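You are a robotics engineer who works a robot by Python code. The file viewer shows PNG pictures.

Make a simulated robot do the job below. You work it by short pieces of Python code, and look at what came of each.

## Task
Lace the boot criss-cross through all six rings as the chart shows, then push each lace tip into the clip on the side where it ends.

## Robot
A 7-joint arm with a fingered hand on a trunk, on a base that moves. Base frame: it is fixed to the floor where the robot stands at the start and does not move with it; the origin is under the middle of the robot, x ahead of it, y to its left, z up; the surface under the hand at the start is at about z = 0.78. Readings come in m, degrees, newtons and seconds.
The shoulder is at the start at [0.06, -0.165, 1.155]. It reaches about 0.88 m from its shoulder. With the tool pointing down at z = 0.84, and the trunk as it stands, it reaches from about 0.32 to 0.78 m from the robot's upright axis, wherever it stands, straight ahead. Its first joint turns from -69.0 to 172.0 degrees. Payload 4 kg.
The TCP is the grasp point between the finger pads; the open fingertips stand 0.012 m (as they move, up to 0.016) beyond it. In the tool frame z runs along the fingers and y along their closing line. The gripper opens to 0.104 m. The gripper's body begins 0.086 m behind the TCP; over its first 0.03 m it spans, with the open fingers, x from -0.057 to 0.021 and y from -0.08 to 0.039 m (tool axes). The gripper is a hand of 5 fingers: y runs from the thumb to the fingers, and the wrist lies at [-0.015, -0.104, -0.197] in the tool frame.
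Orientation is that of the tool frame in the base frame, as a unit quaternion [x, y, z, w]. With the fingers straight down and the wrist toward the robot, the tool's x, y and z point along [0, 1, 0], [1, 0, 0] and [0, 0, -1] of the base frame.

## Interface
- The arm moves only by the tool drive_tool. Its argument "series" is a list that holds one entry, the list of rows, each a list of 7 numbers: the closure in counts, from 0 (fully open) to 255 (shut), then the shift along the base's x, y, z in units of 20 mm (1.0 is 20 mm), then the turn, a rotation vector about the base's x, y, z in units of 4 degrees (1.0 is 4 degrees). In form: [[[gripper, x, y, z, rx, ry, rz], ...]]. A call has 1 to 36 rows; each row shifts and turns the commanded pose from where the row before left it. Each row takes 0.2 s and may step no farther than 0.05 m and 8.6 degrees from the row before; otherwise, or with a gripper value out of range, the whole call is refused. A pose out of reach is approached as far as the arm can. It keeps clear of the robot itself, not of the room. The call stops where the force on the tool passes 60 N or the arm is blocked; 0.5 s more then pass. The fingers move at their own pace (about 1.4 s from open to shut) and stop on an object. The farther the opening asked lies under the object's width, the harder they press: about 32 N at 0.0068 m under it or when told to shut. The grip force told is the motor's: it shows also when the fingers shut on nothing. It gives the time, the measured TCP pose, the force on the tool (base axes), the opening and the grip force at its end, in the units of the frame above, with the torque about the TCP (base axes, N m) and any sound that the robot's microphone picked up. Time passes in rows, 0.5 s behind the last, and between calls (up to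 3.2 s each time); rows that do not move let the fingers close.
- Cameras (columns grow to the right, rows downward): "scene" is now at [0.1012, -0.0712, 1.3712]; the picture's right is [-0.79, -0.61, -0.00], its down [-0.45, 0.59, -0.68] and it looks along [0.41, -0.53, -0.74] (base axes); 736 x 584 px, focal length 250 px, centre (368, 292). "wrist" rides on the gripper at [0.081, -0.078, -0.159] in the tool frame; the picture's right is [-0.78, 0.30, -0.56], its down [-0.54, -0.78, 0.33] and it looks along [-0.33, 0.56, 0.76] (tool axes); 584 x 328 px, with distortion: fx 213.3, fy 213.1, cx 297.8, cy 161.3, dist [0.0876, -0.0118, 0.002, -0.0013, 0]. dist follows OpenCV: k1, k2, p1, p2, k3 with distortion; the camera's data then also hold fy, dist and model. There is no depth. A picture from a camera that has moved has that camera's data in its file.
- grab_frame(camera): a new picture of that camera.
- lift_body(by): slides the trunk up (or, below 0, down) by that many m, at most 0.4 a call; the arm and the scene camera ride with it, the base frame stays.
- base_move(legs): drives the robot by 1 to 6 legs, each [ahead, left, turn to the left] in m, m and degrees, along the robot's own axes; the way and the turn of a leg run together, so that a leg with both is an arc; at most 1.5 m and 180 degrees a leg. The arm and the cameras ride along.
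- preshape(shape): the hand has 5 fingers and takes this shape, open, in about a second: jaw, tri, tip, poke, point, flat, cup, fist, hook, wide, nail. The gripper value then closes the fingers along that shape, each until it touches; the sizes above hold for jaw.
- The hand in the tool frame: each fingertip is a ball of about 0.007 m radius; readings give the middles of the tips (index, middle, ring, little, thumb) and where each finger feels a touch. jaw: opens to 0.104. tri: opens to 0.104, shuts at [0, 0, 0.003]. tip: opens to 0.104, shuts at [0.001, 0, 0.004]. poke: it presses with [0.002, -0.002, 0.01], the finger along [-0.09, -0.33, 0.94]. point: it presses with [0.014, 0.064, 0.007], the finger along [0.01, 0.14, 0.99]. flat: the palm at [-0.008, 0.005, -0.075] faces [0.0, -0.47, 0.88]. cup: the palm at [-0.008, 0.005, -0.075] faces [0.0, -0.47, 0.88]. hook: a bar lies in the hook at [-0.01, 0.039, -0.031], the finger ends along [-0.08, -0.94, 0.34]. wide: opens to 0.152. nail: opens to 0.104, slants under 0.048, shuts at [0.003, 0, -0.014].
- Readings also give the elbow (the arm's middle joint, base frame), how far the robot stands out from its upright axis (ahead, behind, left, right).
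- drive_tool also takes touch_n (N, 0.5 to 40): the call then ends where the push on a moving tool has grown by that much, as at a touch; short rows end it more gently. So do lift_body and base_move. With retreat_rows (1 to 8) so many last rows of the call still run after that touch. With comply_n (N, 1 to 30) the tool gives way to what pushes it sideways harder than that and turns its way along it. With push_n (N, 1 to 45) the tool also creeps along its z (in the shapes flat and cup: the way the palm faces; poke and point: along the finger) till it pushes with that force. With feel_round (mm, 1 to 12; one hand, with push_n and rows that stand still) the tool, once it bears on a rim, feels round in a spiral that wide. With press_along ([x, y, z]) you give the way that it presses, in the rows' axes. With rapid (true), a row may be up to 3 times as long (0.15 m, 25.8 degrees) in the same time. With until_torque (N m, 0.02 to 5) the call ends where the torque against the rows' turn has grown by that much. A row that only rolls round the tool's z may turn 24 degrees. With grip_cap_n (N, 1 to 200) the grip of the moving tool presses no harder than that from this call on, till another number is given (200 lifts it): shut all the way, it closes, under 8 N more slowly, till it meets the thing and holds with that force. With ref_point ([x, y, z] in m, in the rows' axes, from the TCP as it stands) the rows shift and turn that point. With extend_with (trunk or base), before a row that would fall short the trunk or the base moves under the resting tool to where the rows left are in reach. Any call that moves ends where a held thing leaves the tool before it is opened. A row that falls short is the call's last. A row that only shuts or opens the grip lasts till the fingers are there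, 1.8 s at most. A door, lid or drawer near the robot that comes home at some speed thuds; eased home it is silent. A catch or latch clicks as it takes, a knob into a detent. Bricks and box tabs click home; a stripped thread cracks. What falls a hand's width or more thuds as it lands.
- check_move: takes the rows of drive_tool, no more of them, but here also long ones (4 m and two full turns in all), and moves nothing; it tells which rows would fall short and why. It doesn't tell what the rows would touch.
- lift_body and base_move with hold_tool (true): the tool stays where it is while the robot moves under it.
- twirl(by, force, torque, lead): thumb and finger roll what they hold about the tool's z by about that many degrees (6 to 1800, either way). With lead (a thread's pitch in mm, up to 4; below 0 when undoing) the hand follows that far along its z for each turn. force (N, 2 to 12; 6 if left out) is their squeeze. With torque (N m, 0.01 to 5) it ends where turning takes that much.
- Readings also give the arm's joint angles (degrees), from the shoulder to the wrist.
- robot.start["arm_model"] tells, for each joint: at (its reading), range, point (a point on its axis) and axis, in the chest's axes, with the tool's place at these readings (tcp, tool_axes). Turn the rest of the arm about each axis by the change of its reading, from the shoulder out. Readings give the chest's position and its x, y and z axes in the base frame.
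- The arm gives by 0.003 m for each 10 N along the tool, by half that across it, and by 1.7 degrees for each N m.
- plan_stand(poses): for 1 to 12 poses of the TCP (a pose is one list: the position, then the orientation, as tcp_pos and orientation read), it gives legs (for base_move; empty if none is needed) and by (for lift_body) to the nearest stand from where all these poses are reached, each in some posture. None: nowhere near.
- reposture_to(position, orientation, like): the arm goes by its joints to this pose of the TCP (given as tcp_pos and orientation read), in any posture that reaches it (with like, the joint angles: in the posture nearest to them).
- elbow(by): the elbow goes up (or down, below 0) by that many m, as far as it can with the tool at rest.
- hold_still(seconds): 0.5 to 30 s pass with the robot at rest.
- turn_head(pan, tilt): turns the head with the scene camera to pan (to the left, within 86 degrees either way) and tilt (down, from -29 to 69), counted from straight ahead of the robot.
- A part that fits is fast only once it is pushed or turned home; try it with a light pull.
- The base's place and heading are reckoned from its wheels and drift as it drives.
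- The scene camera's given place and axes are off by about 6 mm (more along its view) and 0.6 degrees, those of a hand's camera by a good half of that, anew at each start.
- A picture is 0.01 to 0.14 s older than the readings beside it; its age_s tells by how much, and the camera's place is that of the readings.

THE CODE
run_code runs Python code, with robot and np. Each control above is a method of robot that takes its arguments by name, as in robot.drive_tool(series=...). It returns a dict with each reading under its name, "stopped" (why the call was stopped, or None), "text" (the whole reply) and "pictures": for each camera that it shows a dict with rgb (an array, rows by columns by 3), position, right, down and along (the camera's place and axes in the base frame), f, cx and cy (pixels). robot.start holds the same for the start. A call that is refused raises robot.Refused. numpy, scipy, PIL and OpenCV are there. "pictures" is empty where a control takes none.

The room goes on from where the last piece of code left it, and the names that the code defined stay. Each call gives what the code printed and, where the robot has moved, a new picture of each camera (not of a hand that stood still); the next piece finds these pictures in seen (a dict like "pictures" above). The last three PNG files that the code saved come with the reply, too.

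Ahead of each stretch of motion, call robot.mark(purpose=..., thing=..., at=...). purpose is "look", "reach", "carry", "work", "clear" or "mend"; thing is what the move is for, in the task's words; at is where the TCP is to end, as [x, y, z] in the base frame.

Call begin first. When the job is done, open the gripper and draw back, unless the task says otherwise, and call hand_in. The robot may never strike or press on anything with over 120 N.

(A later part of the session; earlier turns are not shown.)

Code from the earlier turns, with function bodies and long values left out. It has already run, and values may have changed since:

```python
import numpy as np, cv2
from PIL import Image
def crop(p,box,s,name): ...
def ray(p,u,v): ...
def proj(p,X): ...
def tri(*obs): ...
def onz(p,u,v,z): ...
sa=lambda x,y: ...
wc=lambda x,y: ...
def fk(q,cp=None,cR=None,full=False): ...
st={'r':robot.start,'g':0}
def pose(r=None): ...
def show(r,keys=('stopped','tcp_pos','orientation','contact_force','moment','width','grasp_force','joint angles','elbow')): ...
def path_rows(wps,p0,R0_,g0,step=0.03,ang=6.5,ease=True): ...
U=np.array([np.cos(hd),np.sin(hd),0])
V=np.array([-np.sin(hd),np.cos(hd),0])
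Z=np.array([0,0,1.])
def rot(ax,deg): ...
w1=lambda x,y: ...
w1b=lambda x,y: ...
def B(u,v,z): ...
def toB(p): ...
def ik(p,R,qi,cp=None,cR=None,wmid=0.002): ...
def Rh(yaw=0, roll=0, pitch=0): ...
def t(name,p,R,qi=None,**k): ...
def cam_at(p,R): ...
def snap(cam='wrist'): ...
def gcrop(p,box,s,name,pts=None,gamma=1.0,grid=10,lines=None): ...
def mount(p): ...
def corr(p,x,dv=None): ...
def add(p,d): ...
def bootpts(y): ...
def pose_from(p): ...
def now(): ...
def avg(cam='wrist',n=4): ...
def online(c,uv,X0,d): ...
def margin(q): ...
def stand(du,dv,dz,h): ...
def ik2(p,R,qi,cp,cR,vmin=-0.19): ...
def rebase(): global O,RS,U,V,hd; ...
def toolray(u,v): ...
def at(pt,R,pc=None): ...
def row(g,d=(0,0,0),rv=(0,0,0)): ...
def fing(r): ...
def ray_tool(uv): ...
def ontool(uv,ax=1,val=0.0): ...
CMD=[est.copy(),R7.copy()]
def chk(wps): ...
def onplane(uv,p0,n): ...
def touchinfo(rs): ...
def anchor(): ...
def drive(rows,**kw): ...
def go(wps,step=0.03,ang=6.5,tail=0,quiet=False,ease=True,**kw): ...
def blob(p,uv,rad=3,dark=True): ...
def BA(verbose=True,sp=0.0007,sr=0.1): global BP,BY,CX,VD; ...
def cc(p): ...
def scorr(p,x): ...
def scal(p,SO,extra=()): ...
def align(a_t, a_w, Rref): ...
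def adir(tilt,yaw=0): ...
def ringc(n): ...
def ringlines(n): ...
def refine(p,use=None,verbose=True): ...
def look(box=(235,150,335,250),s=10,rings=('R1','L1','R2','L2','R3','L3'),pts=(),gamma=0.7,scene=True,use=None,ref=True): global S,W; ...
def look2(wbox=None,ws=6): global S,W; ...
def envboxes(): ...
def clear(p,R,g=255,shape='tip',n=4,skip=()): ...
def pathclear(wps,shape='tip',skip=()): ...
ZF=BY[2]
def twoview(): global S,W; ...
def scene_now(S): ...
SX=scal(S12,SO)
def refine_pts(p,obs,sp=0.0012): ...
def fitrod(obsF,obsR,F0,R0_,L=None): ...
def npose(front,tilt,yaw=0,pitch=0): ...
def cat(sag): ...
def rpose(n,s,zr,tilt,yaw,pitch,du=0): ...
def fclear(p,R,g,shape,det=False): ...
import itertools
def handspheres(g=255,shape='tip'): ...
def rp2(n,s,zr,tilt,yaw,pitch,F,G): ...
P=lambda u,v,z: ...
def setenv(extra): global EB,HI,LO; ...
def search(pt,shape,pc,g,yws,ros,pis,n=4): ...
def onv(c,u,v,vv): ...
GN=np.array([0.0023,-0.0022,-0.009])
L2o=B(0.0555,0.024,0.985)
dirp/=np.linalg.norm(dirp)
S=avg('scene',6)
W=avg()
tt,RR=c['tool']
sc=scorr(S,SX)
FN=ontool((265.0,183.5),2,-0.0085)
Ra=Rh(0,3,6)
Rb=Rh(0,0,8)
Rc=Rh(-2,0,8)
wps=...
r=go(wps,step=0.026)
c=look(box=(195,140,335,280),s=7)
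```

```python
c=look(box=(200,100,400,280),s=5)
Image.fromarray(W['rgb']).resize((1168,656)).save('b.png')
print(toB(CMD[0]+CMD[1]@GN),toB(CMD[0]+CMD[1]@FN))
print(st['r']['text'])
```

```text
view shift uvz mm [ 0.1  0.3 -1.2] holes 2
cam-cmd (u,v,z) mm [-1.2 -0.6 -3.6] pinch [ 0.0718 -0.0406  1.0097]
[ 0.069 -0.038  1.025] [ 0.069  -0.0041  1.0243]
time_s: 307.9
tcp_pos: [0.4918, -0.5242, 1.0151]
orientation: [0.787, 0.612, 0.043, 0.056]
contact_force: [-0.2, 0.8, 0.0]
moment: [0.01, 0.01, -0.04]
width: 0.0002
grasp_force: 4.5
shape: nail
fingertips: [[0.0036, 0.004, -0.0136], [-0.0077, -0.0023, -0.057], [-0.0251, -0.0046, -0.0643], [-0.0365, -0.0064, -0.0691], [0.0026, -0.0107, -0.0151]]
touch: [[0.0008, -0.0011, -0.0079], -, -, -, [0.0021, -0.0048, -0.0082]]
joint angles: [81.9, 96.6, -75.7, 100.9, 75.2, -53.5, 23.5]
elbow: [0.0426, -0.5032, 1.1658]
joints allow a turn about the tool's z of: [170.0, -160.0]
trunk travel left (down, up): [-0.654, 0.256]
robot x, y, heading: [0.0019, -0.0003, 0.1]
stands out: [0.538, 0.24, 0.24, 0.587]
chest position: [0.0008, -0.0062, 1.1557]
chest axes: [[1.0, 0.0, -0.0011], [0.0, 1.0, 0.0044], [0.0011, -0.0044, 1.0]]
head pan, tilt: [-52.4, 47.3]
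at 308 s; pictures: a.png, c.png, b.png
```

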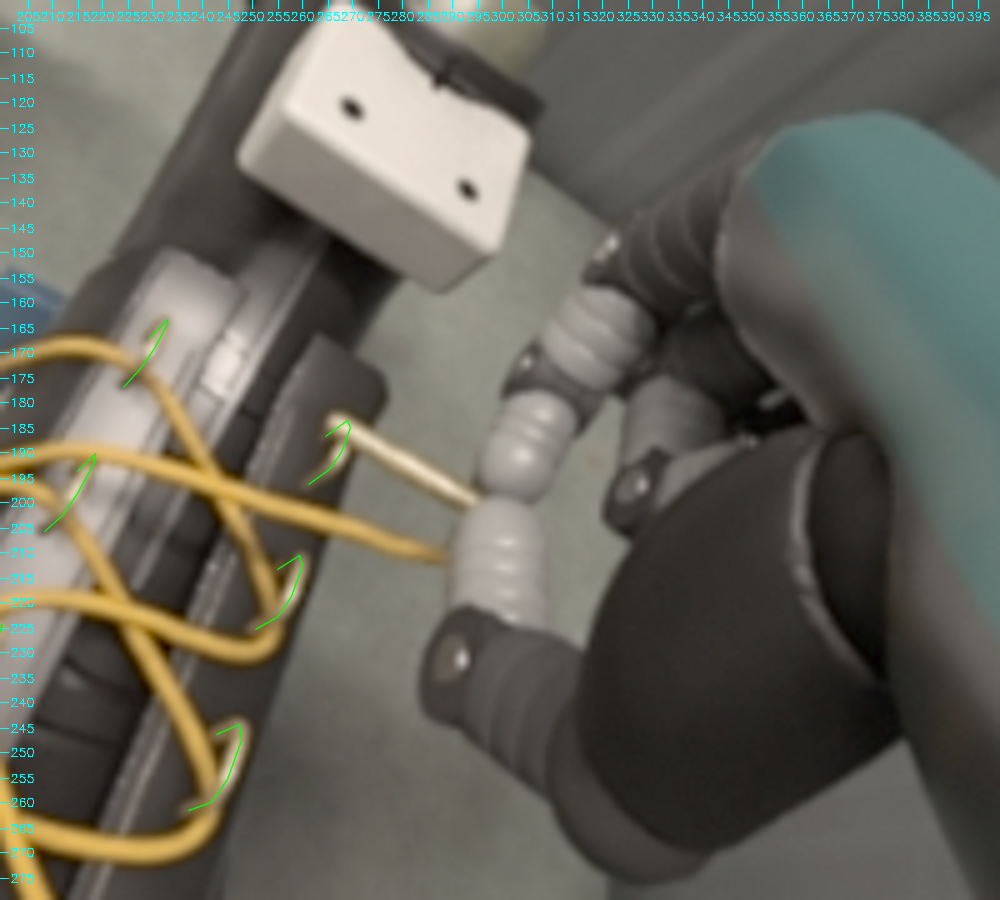

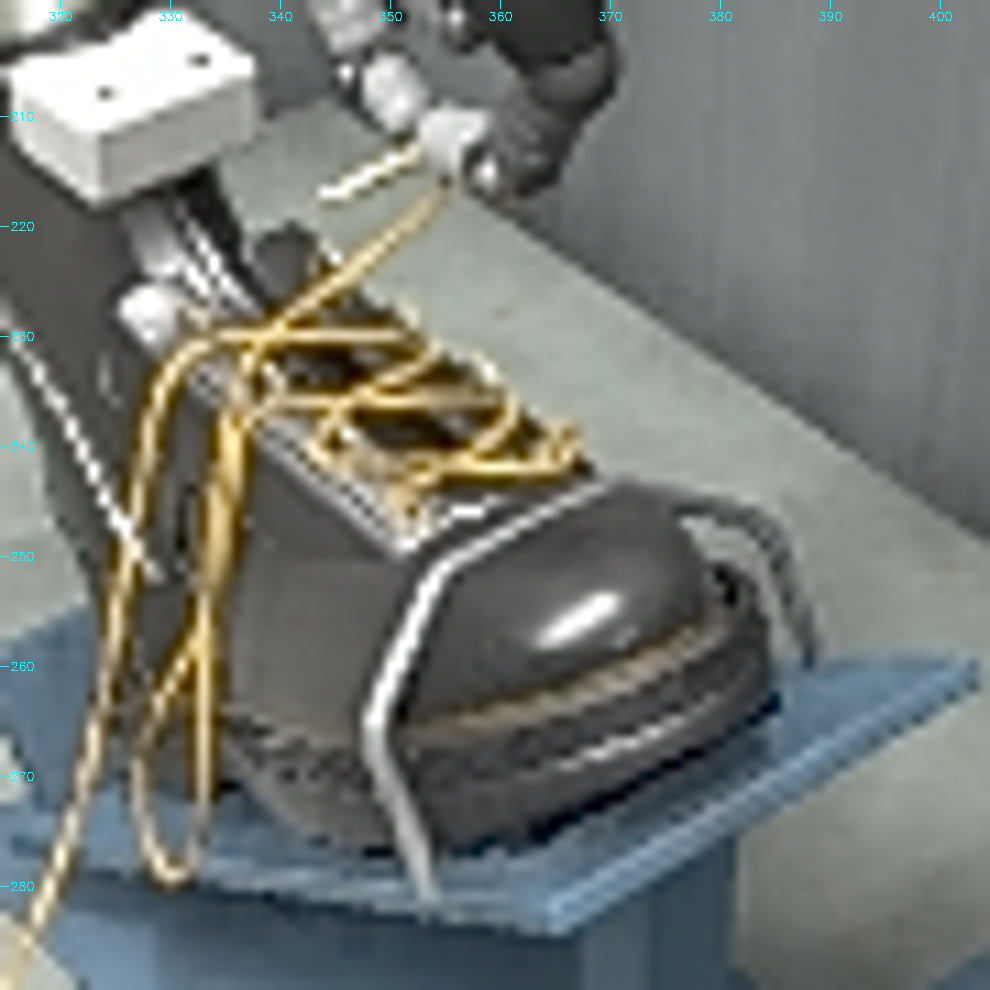

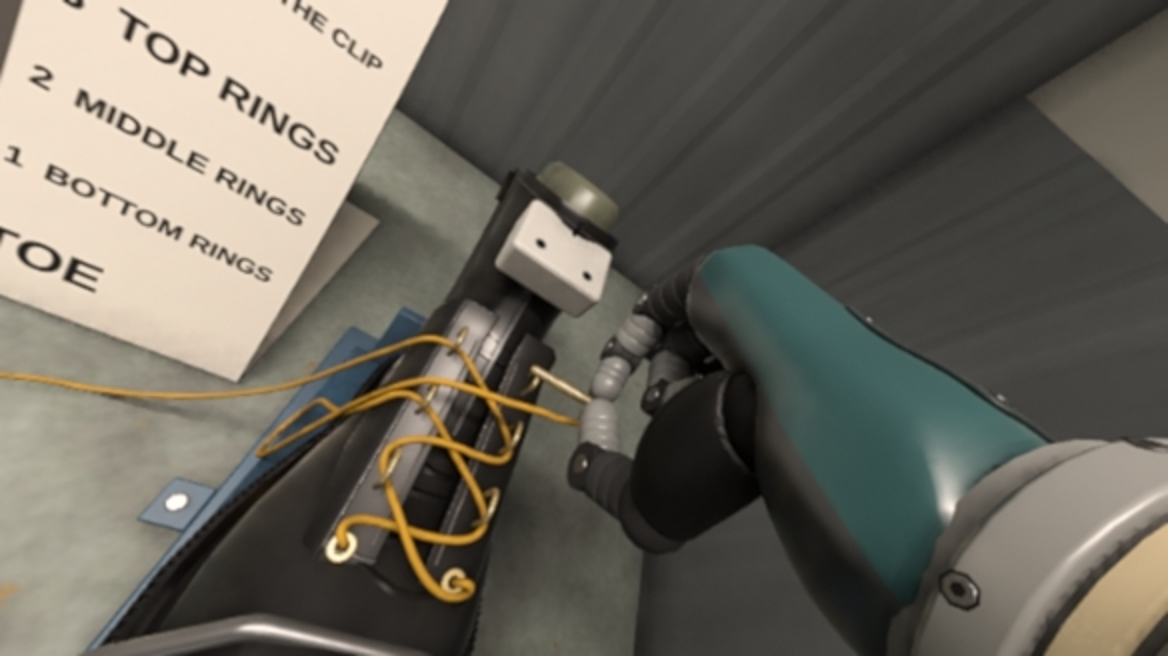

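```python
setenv([])
for pit in (5,8,11,14):
  for tilt in (0,-3,3):
    for s in (-0.008,0.010,0.021):
        p,R=rp2('R3',s,0.0065,tilt,0,pit,FN,GN)
        print(pit,tilt,s,fclear(p,R,255,'nail',True)[:2])
R=Rh(-2,0,8)
w=[(at(B(0.075,-0.056,1.018),R,GN),R,255),(at(B(0.076,-0.063,ZF+0.016),R,GN),R,255)]
print(pathclear(w,'nail'))
```

```text
5 0 -0.008 [(20.8, 'idxPIP', 'shaft'), (25.6, 'thumb', 'flapR')]
5 0 0.01 [(8.6, 'nail', 'flapR'), (9.3, 'nail', 'flapR')]
5 0 0.021 [(-0.7, 'idxPIP', 'clip'), (0.5, 'idx3', 'clip')]
5 -3 -0.008 [(22.0, 'idxPIP', 'shaft'), (25.1, 'thumb', 'flapR')]
5 -3 0.01 [(8.1, 'nail', 'flapR'), (8.7, 'nail', 'flapR')]
5 -3 0.021 [(0.8, 'idxPIP', 'clip'), (1.5, 'idx3', 'clip')]
5 3 -0.008 [(19.5, 'idxPIP', 'shaft'), (26.1, 'thumb', 'flapR')]
5 3 0.01 [(8.7, 'idxPIP', 'clip'), (9.0, 'idxPIP', 'shaft')]
5 3 0.021 [(-2.3, 'idxPIP', 'clip'), (-0.5, 'idx3', 'clip')]
8 0 -0.008 [(21.7, 'idxPIP', 'shaft'), (25.5, 'thumb', 'flapR')]
8 0 0.01 [(8.4, 'nail', 'flapR'), (9.2, 'nail', 'flapR')]
8 0 0.021 [(-0.7, 'idxPIP', 'clip'), (1.0, 'idx3', 'clip')]
8 -3 -0.008 [(23.0, 'idxPIP', 'shaft'), (25.0, 'thumb', 'flapR')]
8 -3 0.01 [(7.9, 'nail', 'flapR'), (8.7, 'nail', 'flapR')]
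8 -3 0.021 [(0.9, 'idxPIP', 'clip'), (2.0, 'idx3', 'clip')]
8 3 -0.008 [(20.4, 'idxPIP', 'shaft'), (26.0, 'thumb', 'flapR')]
8 3 0.01 [(8.6, 'idxPIP', 'clip'), (8.9, 'nail', 'flapR')]
8 3 0.021 [(-2.4, 'idxPIP', 'clip'), (-0.1, 'idx3', 'clip')]
11 0 -0.008 [(22.8, 'idxPIP', 'shaft'), (25.2, 'thIP', 'flapR')]
11 0 0.01 [(8.2, 'nail', 'flapR'), (9.2, 'nail', 'flapR')]
11 0 0.021 [(-0.7, 'idxPIP', 'clip'), (1.6, 'thIP', 'R2')]
11 -3 -0.008 [(24.1, 'idxPIP', 'shaft'), (24.6, 'thIP', 'flapR')]
11 -3 0.01 [(7.7, 'nail', 'flapR'), (8.6, 'nail', 'flapR')]
11 -3 0.021 [(1.0, 'idxPIP', 'clip'), (1.8, 'thIP', 'R2')]
11 3 -0.008 [(21.5, 'idxPIP', 'shaft'), (25.7, 'thIP', 'flapR')]
11 3 0.01 [(8.5, 'idxPIP', 'clip'), (8.7, 'nail', 'flapR')]
11 3 0.021 [(-2.5, 'idxPIP', 'clip'), (0.6, 'idx3', 'clip')]
14 0 -0.008 [(24.0, 'idxPIP', 'shaft'), (24.3, 'thIP', 'flapR')]
14 0 0.01 [(8.0, 'nail', 'flapR'), (9.1, 'thumb', 'flapR')]
14 0 0.021 [(-0.7, 'idxPIP', 'clip'), (0.8, 'thIP', 'R2')]
14 -3 -0.008 [(23.8, 'thIP', 'flapR'), (24.7, 'thumb', 'flapR')]
14 -3 0.01 [(7.5, 'nail', 'flapR'), (8.5, 'thumb', 'flapR')]
14 -3 0.021 [(1.1, 'idxPIP', 'clip'), (1.1, 'thIP', 'R2')]
14 3 -0.008 [(22.8, 'idxPIP', 'shaft'), (24.9, 'thIP', 'flapR')]
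14 3 0.01 [(8.4, 'idxPIP', 'clip'), (8.5, 'nail', 'flapR')]
14 3 0.021 [(-2.5, 'idxPIP', 'clip'), (0.6, 'thIP', 'R2')]
[(26.2, 'idx3', 'clip', 0, 3), (28.1, 'idxPIP', 'clip', 1, 3), (29.4, 'idxPIP', 'shaft', 2, 3)]
at 308 s; pictures: none, as the robot has not moved
```

```python
robot.mark(purpose='carry',thing='lace tip to the top right ring',at=list(map(float,B(0.078,-0.063,0.987))))
R=Rh(-1,2,9)
w=[(at(B(0.076,-0.056,1.020),Rh(-2,0,8),GN),Rh(-2,0,8),255),(at(B(0.077,-0.064,ZF+0.017),R,GN),R,255)]
r=go(w,step=0.012,tail=1)
c=look(box=(200,120,340,260),s=7)
tt,RR=c['tool'];print(toB(tt+RR@GN),toB(tt+RR@FN),proj(c,tt+RR@FN))
```

```text
{'stopped': None, 'tcp_pos': [0.4959, -0.5481, 0.9841], 'orientation': [0.782, 0.618, 0.062, 0.053], 'contact_force': [0.2, -0.1, -0.5], 'moment': [-0.02, 0.03, 0.04], 'width': 0.0002, 'grasp_force': 5.7, 'joint angles': [79.0, 96.9, -78.9, 95.5, 80.6, -44.9, 17.1], 'elbow': [0.0384, -0.507, 1.1654]}
{'touch': [[0.0002, -0.001, -0.0085], None, None, None, [0.002, -0.0048, -0.0091]], "joints allow a turn about the tool's z of": [180.0, -120.0]}
reading-cmd mm [ 0.1  0.8 -4. ] at [ 0.0805 -0.0661  0.9881]
view shift uvz mm [ 1.4 -0.9 -0.8] holes 2
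cam-cmd (u,v,z) mm [ 0.1  1.2 -4.8] pinch [ 0.0814 -0.0644  0.9802]
[ 0.0771 -0.0628  0.9918] [ 0.0763 -0.0289  0.992 ] [[265.  183.5]]
at 309 s; pictures: scene, wrist, a.png, c.png
```

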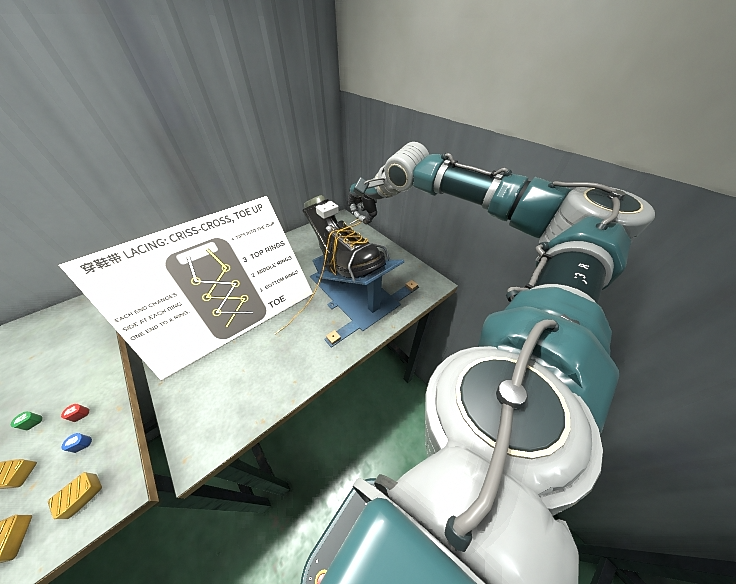

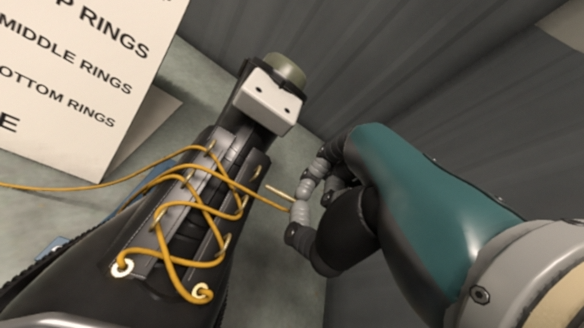

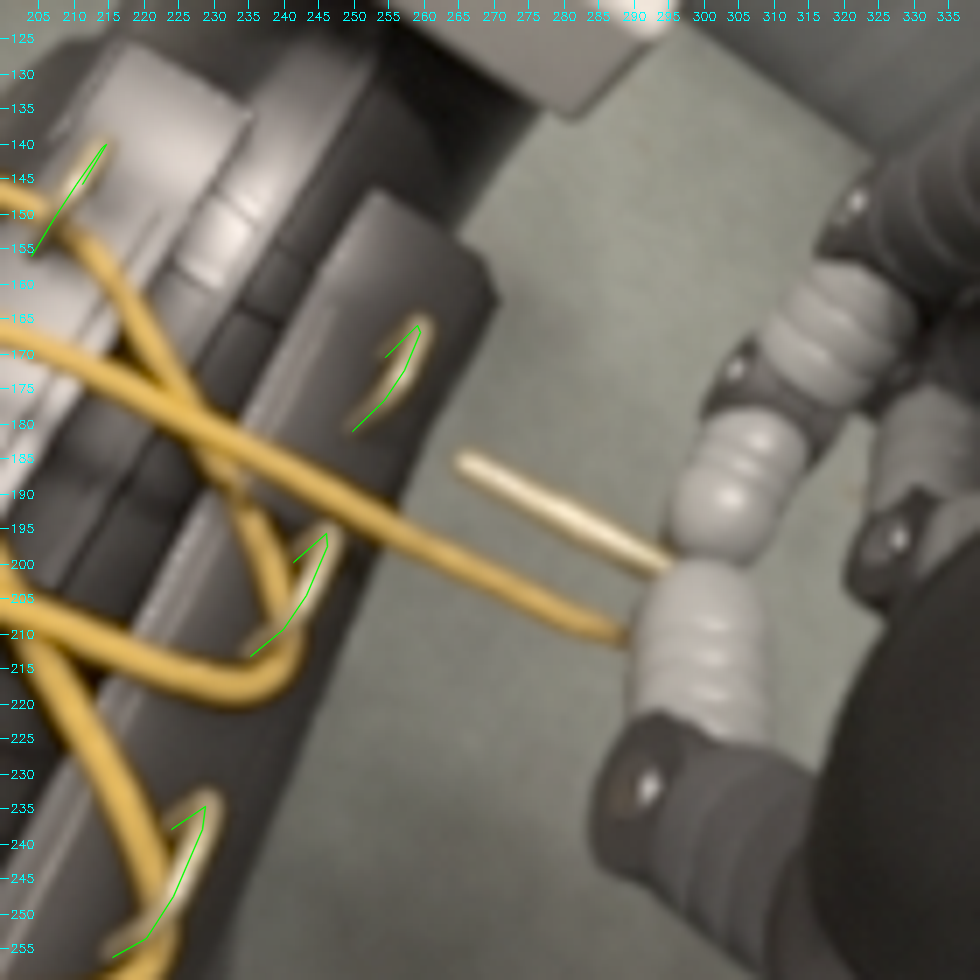

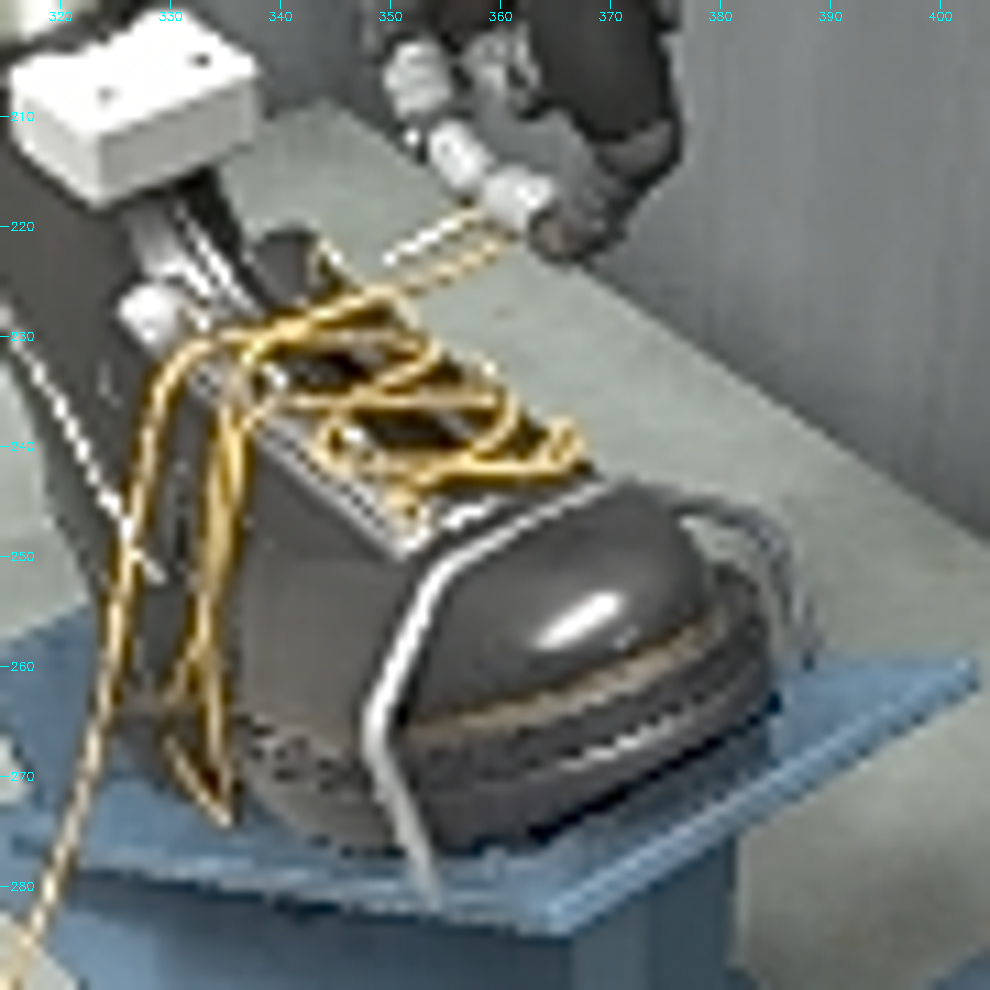

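```python
cs=scene_now(S)
gcrop(W,(255,175,305,215),20,'a.png',gamma=0.8,grid=5)
gcrop(S,(340,210,370,235),32,'c.png',gamma=0.8,grid=5,pts=proj(cs,np.array([tt+RR@FN,tt+RR@GN])),lines=[proj(cs,ringlines(n)) for n in ('R3','R2')])
print(proj(cs,np.array([tt+RR@FN,tt+RR@GN])))
```

```text
scene shift [-0.0576 -0.4123]
[[349.1514 222.3164]
 [358.9313 217.9285]]
at 309 s; pictures: a.png, c.png
```

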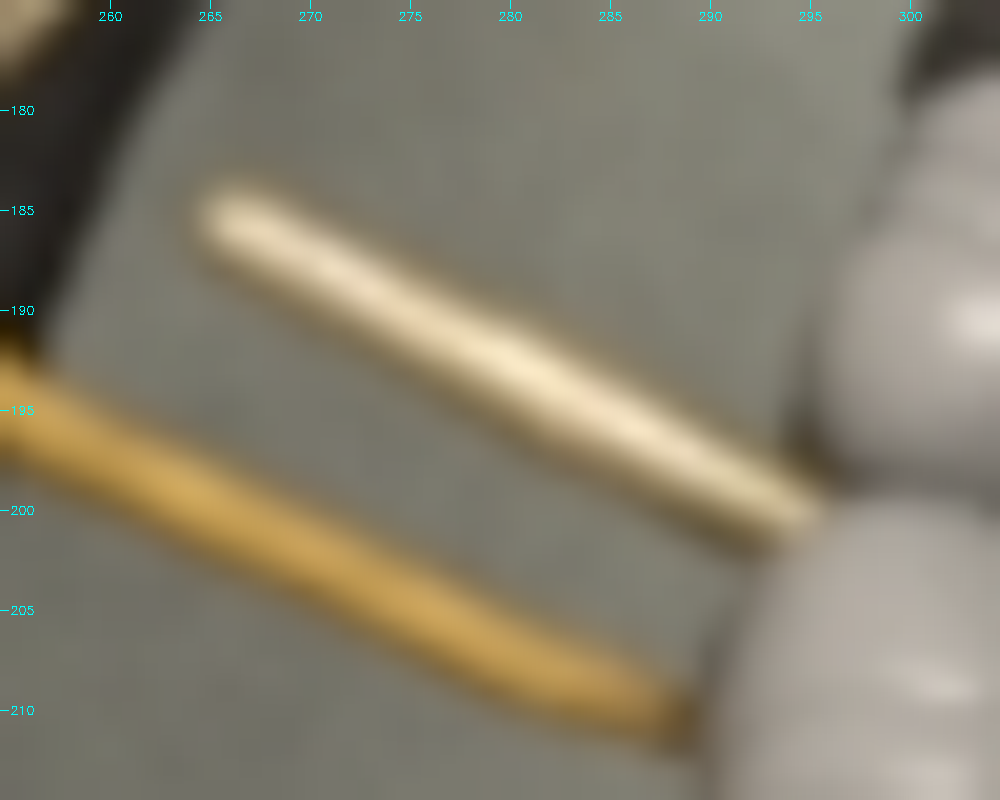

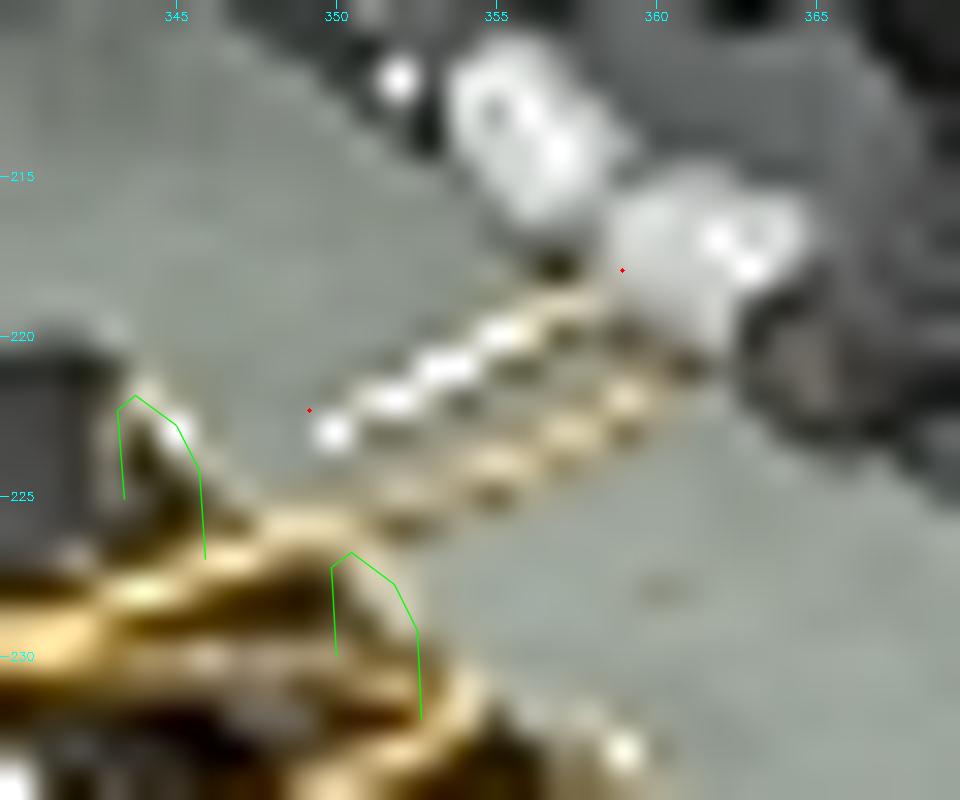

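```python
X,res=tri((c,264.9,184.9),(cs,349.5,223.2));print(toB(X),res,RR.T@(X-tt))
for zt in (-0.0085,-0.007,-0.0055):
    F=ontool((264.9,184.9),2,zt);print(F,np.linalg.norm(F-GN),toB(tt+RR@F),proj(cs,tt+RR@F))
```

```text
[ 0.0777 -0.0306  0.9881] [0.0002, 0.0002] [ 0.0344 -0.0027 -0.0044]
[ 0.0358 -0.0045 -0.0085] 0.0335420432416629 [ 0.0752 -0.0293  0.9919] [[349.5125 222.4982]]
[ 0.0353 -0.0038 -0.007 ] 0.03309997204324784 [ 0.0762 -0.0297  0.9905] [[349.4536 222.7412]]
[ 0.0348 -0.0031 -0.0055] 0.03274292637901397 [ 0.0771 -0.0302  0.9891] [[349.395  222.9831]]
at 309 s; pictures: none, as the robot has not moved
```

```python
FN=ontool((264.9,184.9),2,-0.0064);print(FN)
off=(-0.0003*U+0.0008*V-0.0046*Z)
p,R=rp2('R3',-0.005,0.0064,-1,0,10,FN,GN)
robot.mark(purpose='work',thing='thread the top right ring',at=list(map(float,rp2('R3',0.02,0.0064,-1,0,10,FN,GN)[0])))
r=go([(p-off,R,255)],step=0.004,tail=1)
c=look(box=(230,150,310,230),s=12)
tt,RR=c['tool'];print(toB(tt+RR@GN),toB(tt+RR@FN),proj(c,tt+RR@FN),toB(ringc('R3')))
cs=scene_now(S)
gcrop(S,(335,208,365,233),32,'c.png',gamma=0.8,grid=5,pts=proj(cs,np.array([tt+RR@FN,tt+RR@GN])),lines=[proj(cs,ringlines(n)) for n in ('R3','R2')])
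```

```text
[ 0.0351 -0.0035 -0.0064]
{'stopped': None, 'tcp_pos': [0.5061, -0.5459, 0.9774], 'orientation': [0.785, 0.612, 0.091, 0.038], 'contact_force': [0.6, 0.0, -0.3], 'moment': [0.01, 0.0, -0.01], 'width': 0.0002, 'grasp_force': 4.8, 'joint angles': [78.4, 95.9, -79.9, 93.4, 84.2, -41.8, 16.5], 'elbow': [0.0455, -0.5041, 1.1644]}
{'touch': [[0.0008, -0.0002, -0.0078], None, None, None, [0.0014, -0.0046, -0.0092]], "joints allow a turn about the tool's z of": [180.0, -110.0]}
reading-cmd mm [ 0.3 -1.  -3.9] at [ 0.0894 -0.0601  0.9813]
view shift uvz mm [-0.2 -0.1 -1.2] holes 2
cam-cmd (u,v,z) mm [ 0.1  1.  -4.5] pinch [ 0.0903 -0.0584  0.9738]
[ 0.0858 -0.0575  0.9855] [ 0.0854 -0.0246  0.9857] [[264.9 184.9]] [ 0.0855 -0.0198  0.9797]
scene shift [-0.0605 -0.4197]
at 311 s; pictures: scene, wrist, a.png, c.png
```

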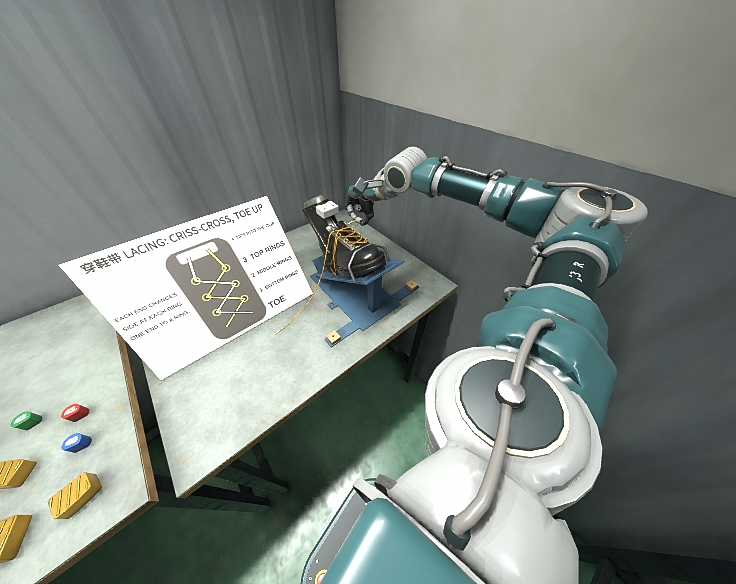

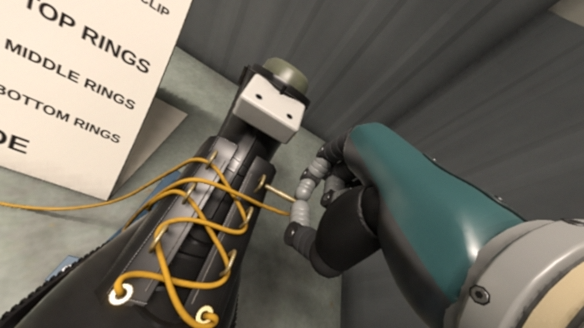

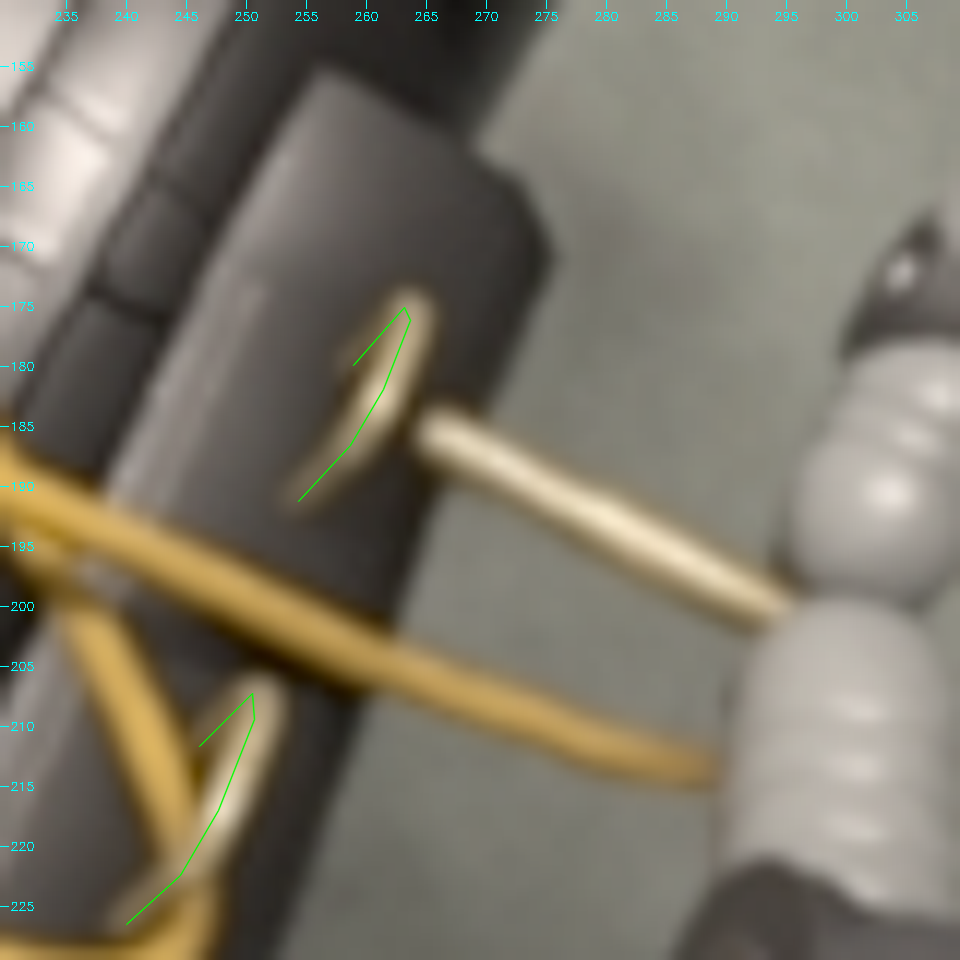

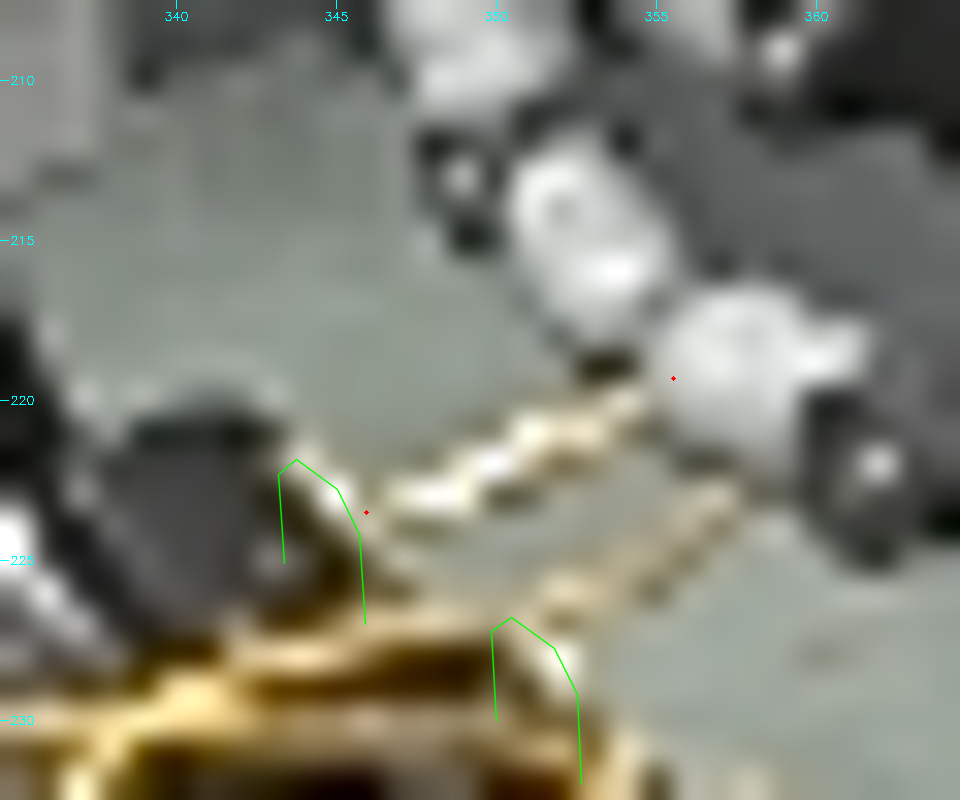

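```python
off=tt-CMD[0]
p,R=rp2('R3',0.011,0.0064,-1,0,10,FN,GN)
r=go([(p-off,R,255)],step=0.004,tail=1,touch_n=3)
c=look(box=(230,150,310,230),s=12)
tt,RR=c['tool'];print(toB(tt+RR@GN),toB(tt+RR@FN),proj(c,tt+RR@FN),toB(ringc('R3')))
cs=scene_now(S)
gcrop(S,(330,208,360,233),32,'c.png',gamma=0.8,grid=5,pts=proj(cs,np.array([tt+RR@FN,tt+RR@GN])),lines=[proj(cs,ringlines(n)) for n in ('R3','R2')])
gcrop(W,(250,165,310,215),18,'b.png',gamma=0.8,grid=5)
```

```text
{'stopped': None, 'tcp_pos': [0.5101, -0.5313, 0.979], 'orientation': [0.785, 0.612, 0.09, 0.039], 'contact_force': [-0.5, -0.3, -0.7], 'moment': [0.07, -0.02, 0.01], 'width': 0.0002, 'grasp_force': 5.0, 'joint angles': [78.2, 95.4, -79.3, 95.4, 81.5, -42.4, 20.2], 'elbow': [0.0484, -0.5047, 1.1614]}
{'touch': [[0.0018, -0.0011, -0.0078], None, None, None, [0.0027, -0.0046, -0.0084]], "joints allow a turn about the tool's z of": [180.0, -120.0]}
reading-cmd mm [ 1.2 -1.9 -2.6] at [ 0.0891 -0.0442  0.9816]
view shift uvz mm [ 1.5  0.4 -0.4] holes 2
cam-cmd (u,v,z) mm [ 1.7 -0.5 -3.3] pinch [ 0.0915 -0.044   0.9753]
[ 0.0871 -0.0431  0.9869] [ 0.0868 -0.0102  0.9872] [[264.9 184.9]] [ 0.0855 -0.0198  0.9797]
scene shift [-0.0454 -0.4152]
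at 312 s; pictures: scene, wrist, a.png, c.png, b.png
```

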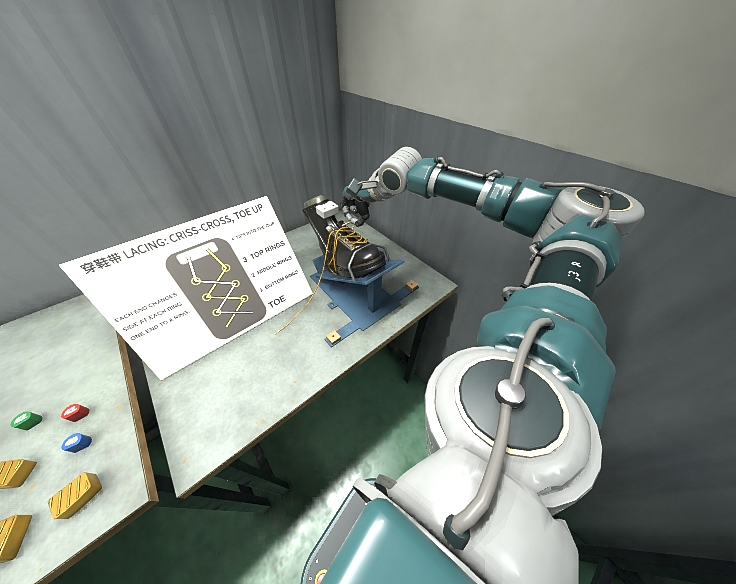

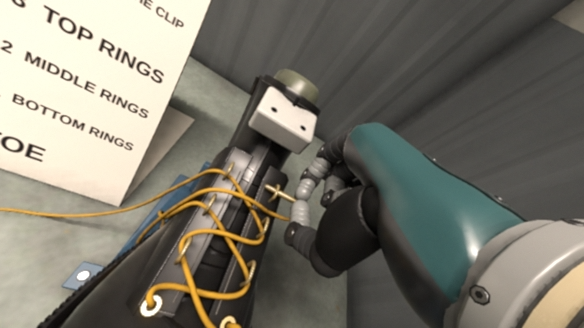

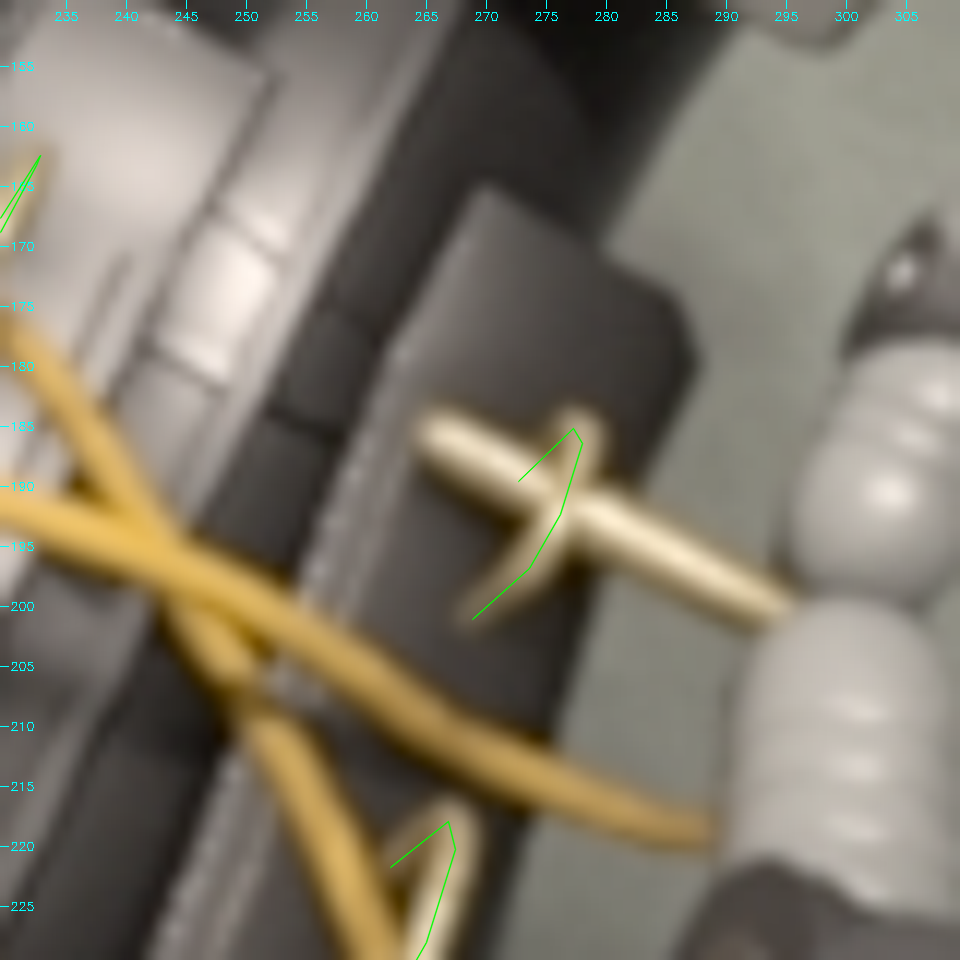

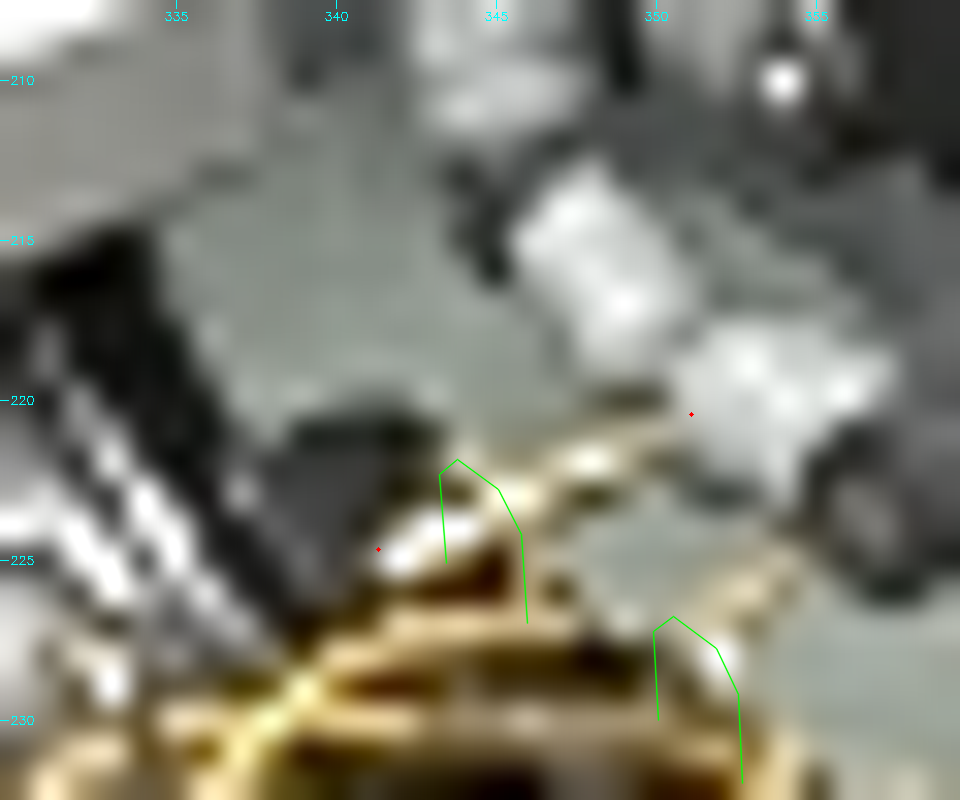

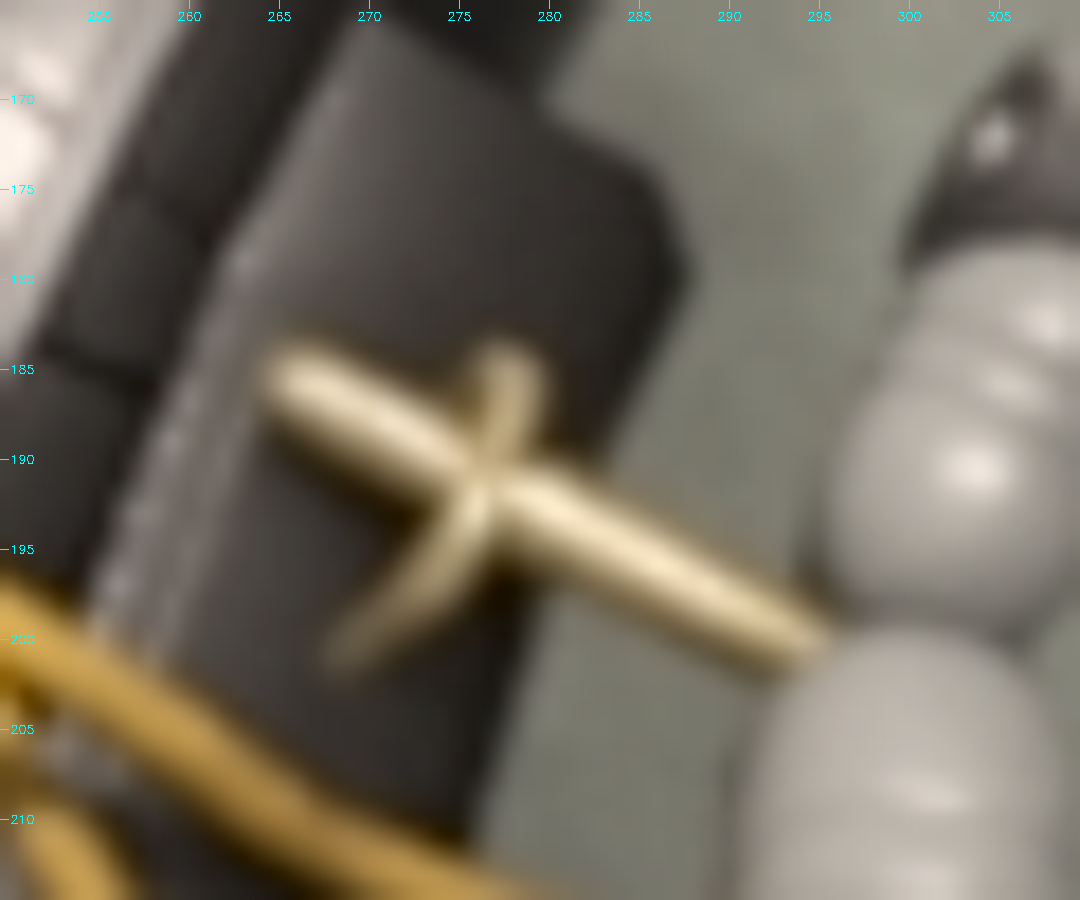

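```python
off=tt-CMD[0]
p,R=rp2('R3',0.0225,0.0062,-3,0,10,FN,GN)
p=p-0.0005*U
print(fclear(p,R,255,'nail',True))
r=go([(p-off,R,255)],step=0.003,tail=1,touch_n=2.5)
c=look(box=(230,150,330,250),s=10)
tt,RR=c['tool'];print(toB(tt+RR@GN),toB(tt+RR@FN),proj(c,tt+RR@FN),toB(ringc('R3')))
```

```text
[(0.3, 'idxPIP', 'clip'), (0.7, 'thIP', 'R2'), (1.6, 'th3', 'R2'), (1.6, 'idx3', 'clip')]
{'stopped': None, 'tcp_pos': [0.5094, -0.5174, 0.9778], 'orientation': [0.785, 0.61, 0.104, 0.027], 'contact_force': [1.0, -1.7, 0.6], 'moment': [0.05, 0.02, -0.08], 'width': 0.0002, 'grasp_force': 4.7, 'joint angles': [77.8, 95.8, -79.4, 97.3, 81.6, -41.7, 22.7], 'elbow': [0.0437, -0.5068, 1.1631]}
{'touch': [[0.0017, -0.0007, -0.0082], None, None, None, [0.0006, -0.0049, -0.0089]], "joints allow a turn about the tool's z of": [170.0, -130.0]}
reading-cmd mm [-0.3 -1.4 -2.1] at [ 0.0869 -0.031   0.9799]
view shift uvz mm [ 0.8  1.2 -1.9] holes 2
cam-cmd (u,v,z) mm [ 0.1 -0.1 -3.2] pinch [ 0.0878 -0.0303  0.9738]
[ 0.0834 -0.0298  0.9854] [0.0831 0.0031 0.9868] [[264.9 184.9]] [ 0.0855 -0.0198  0.9797]
at 314 s; pictures: scene, wrist, a.png, c.png
```

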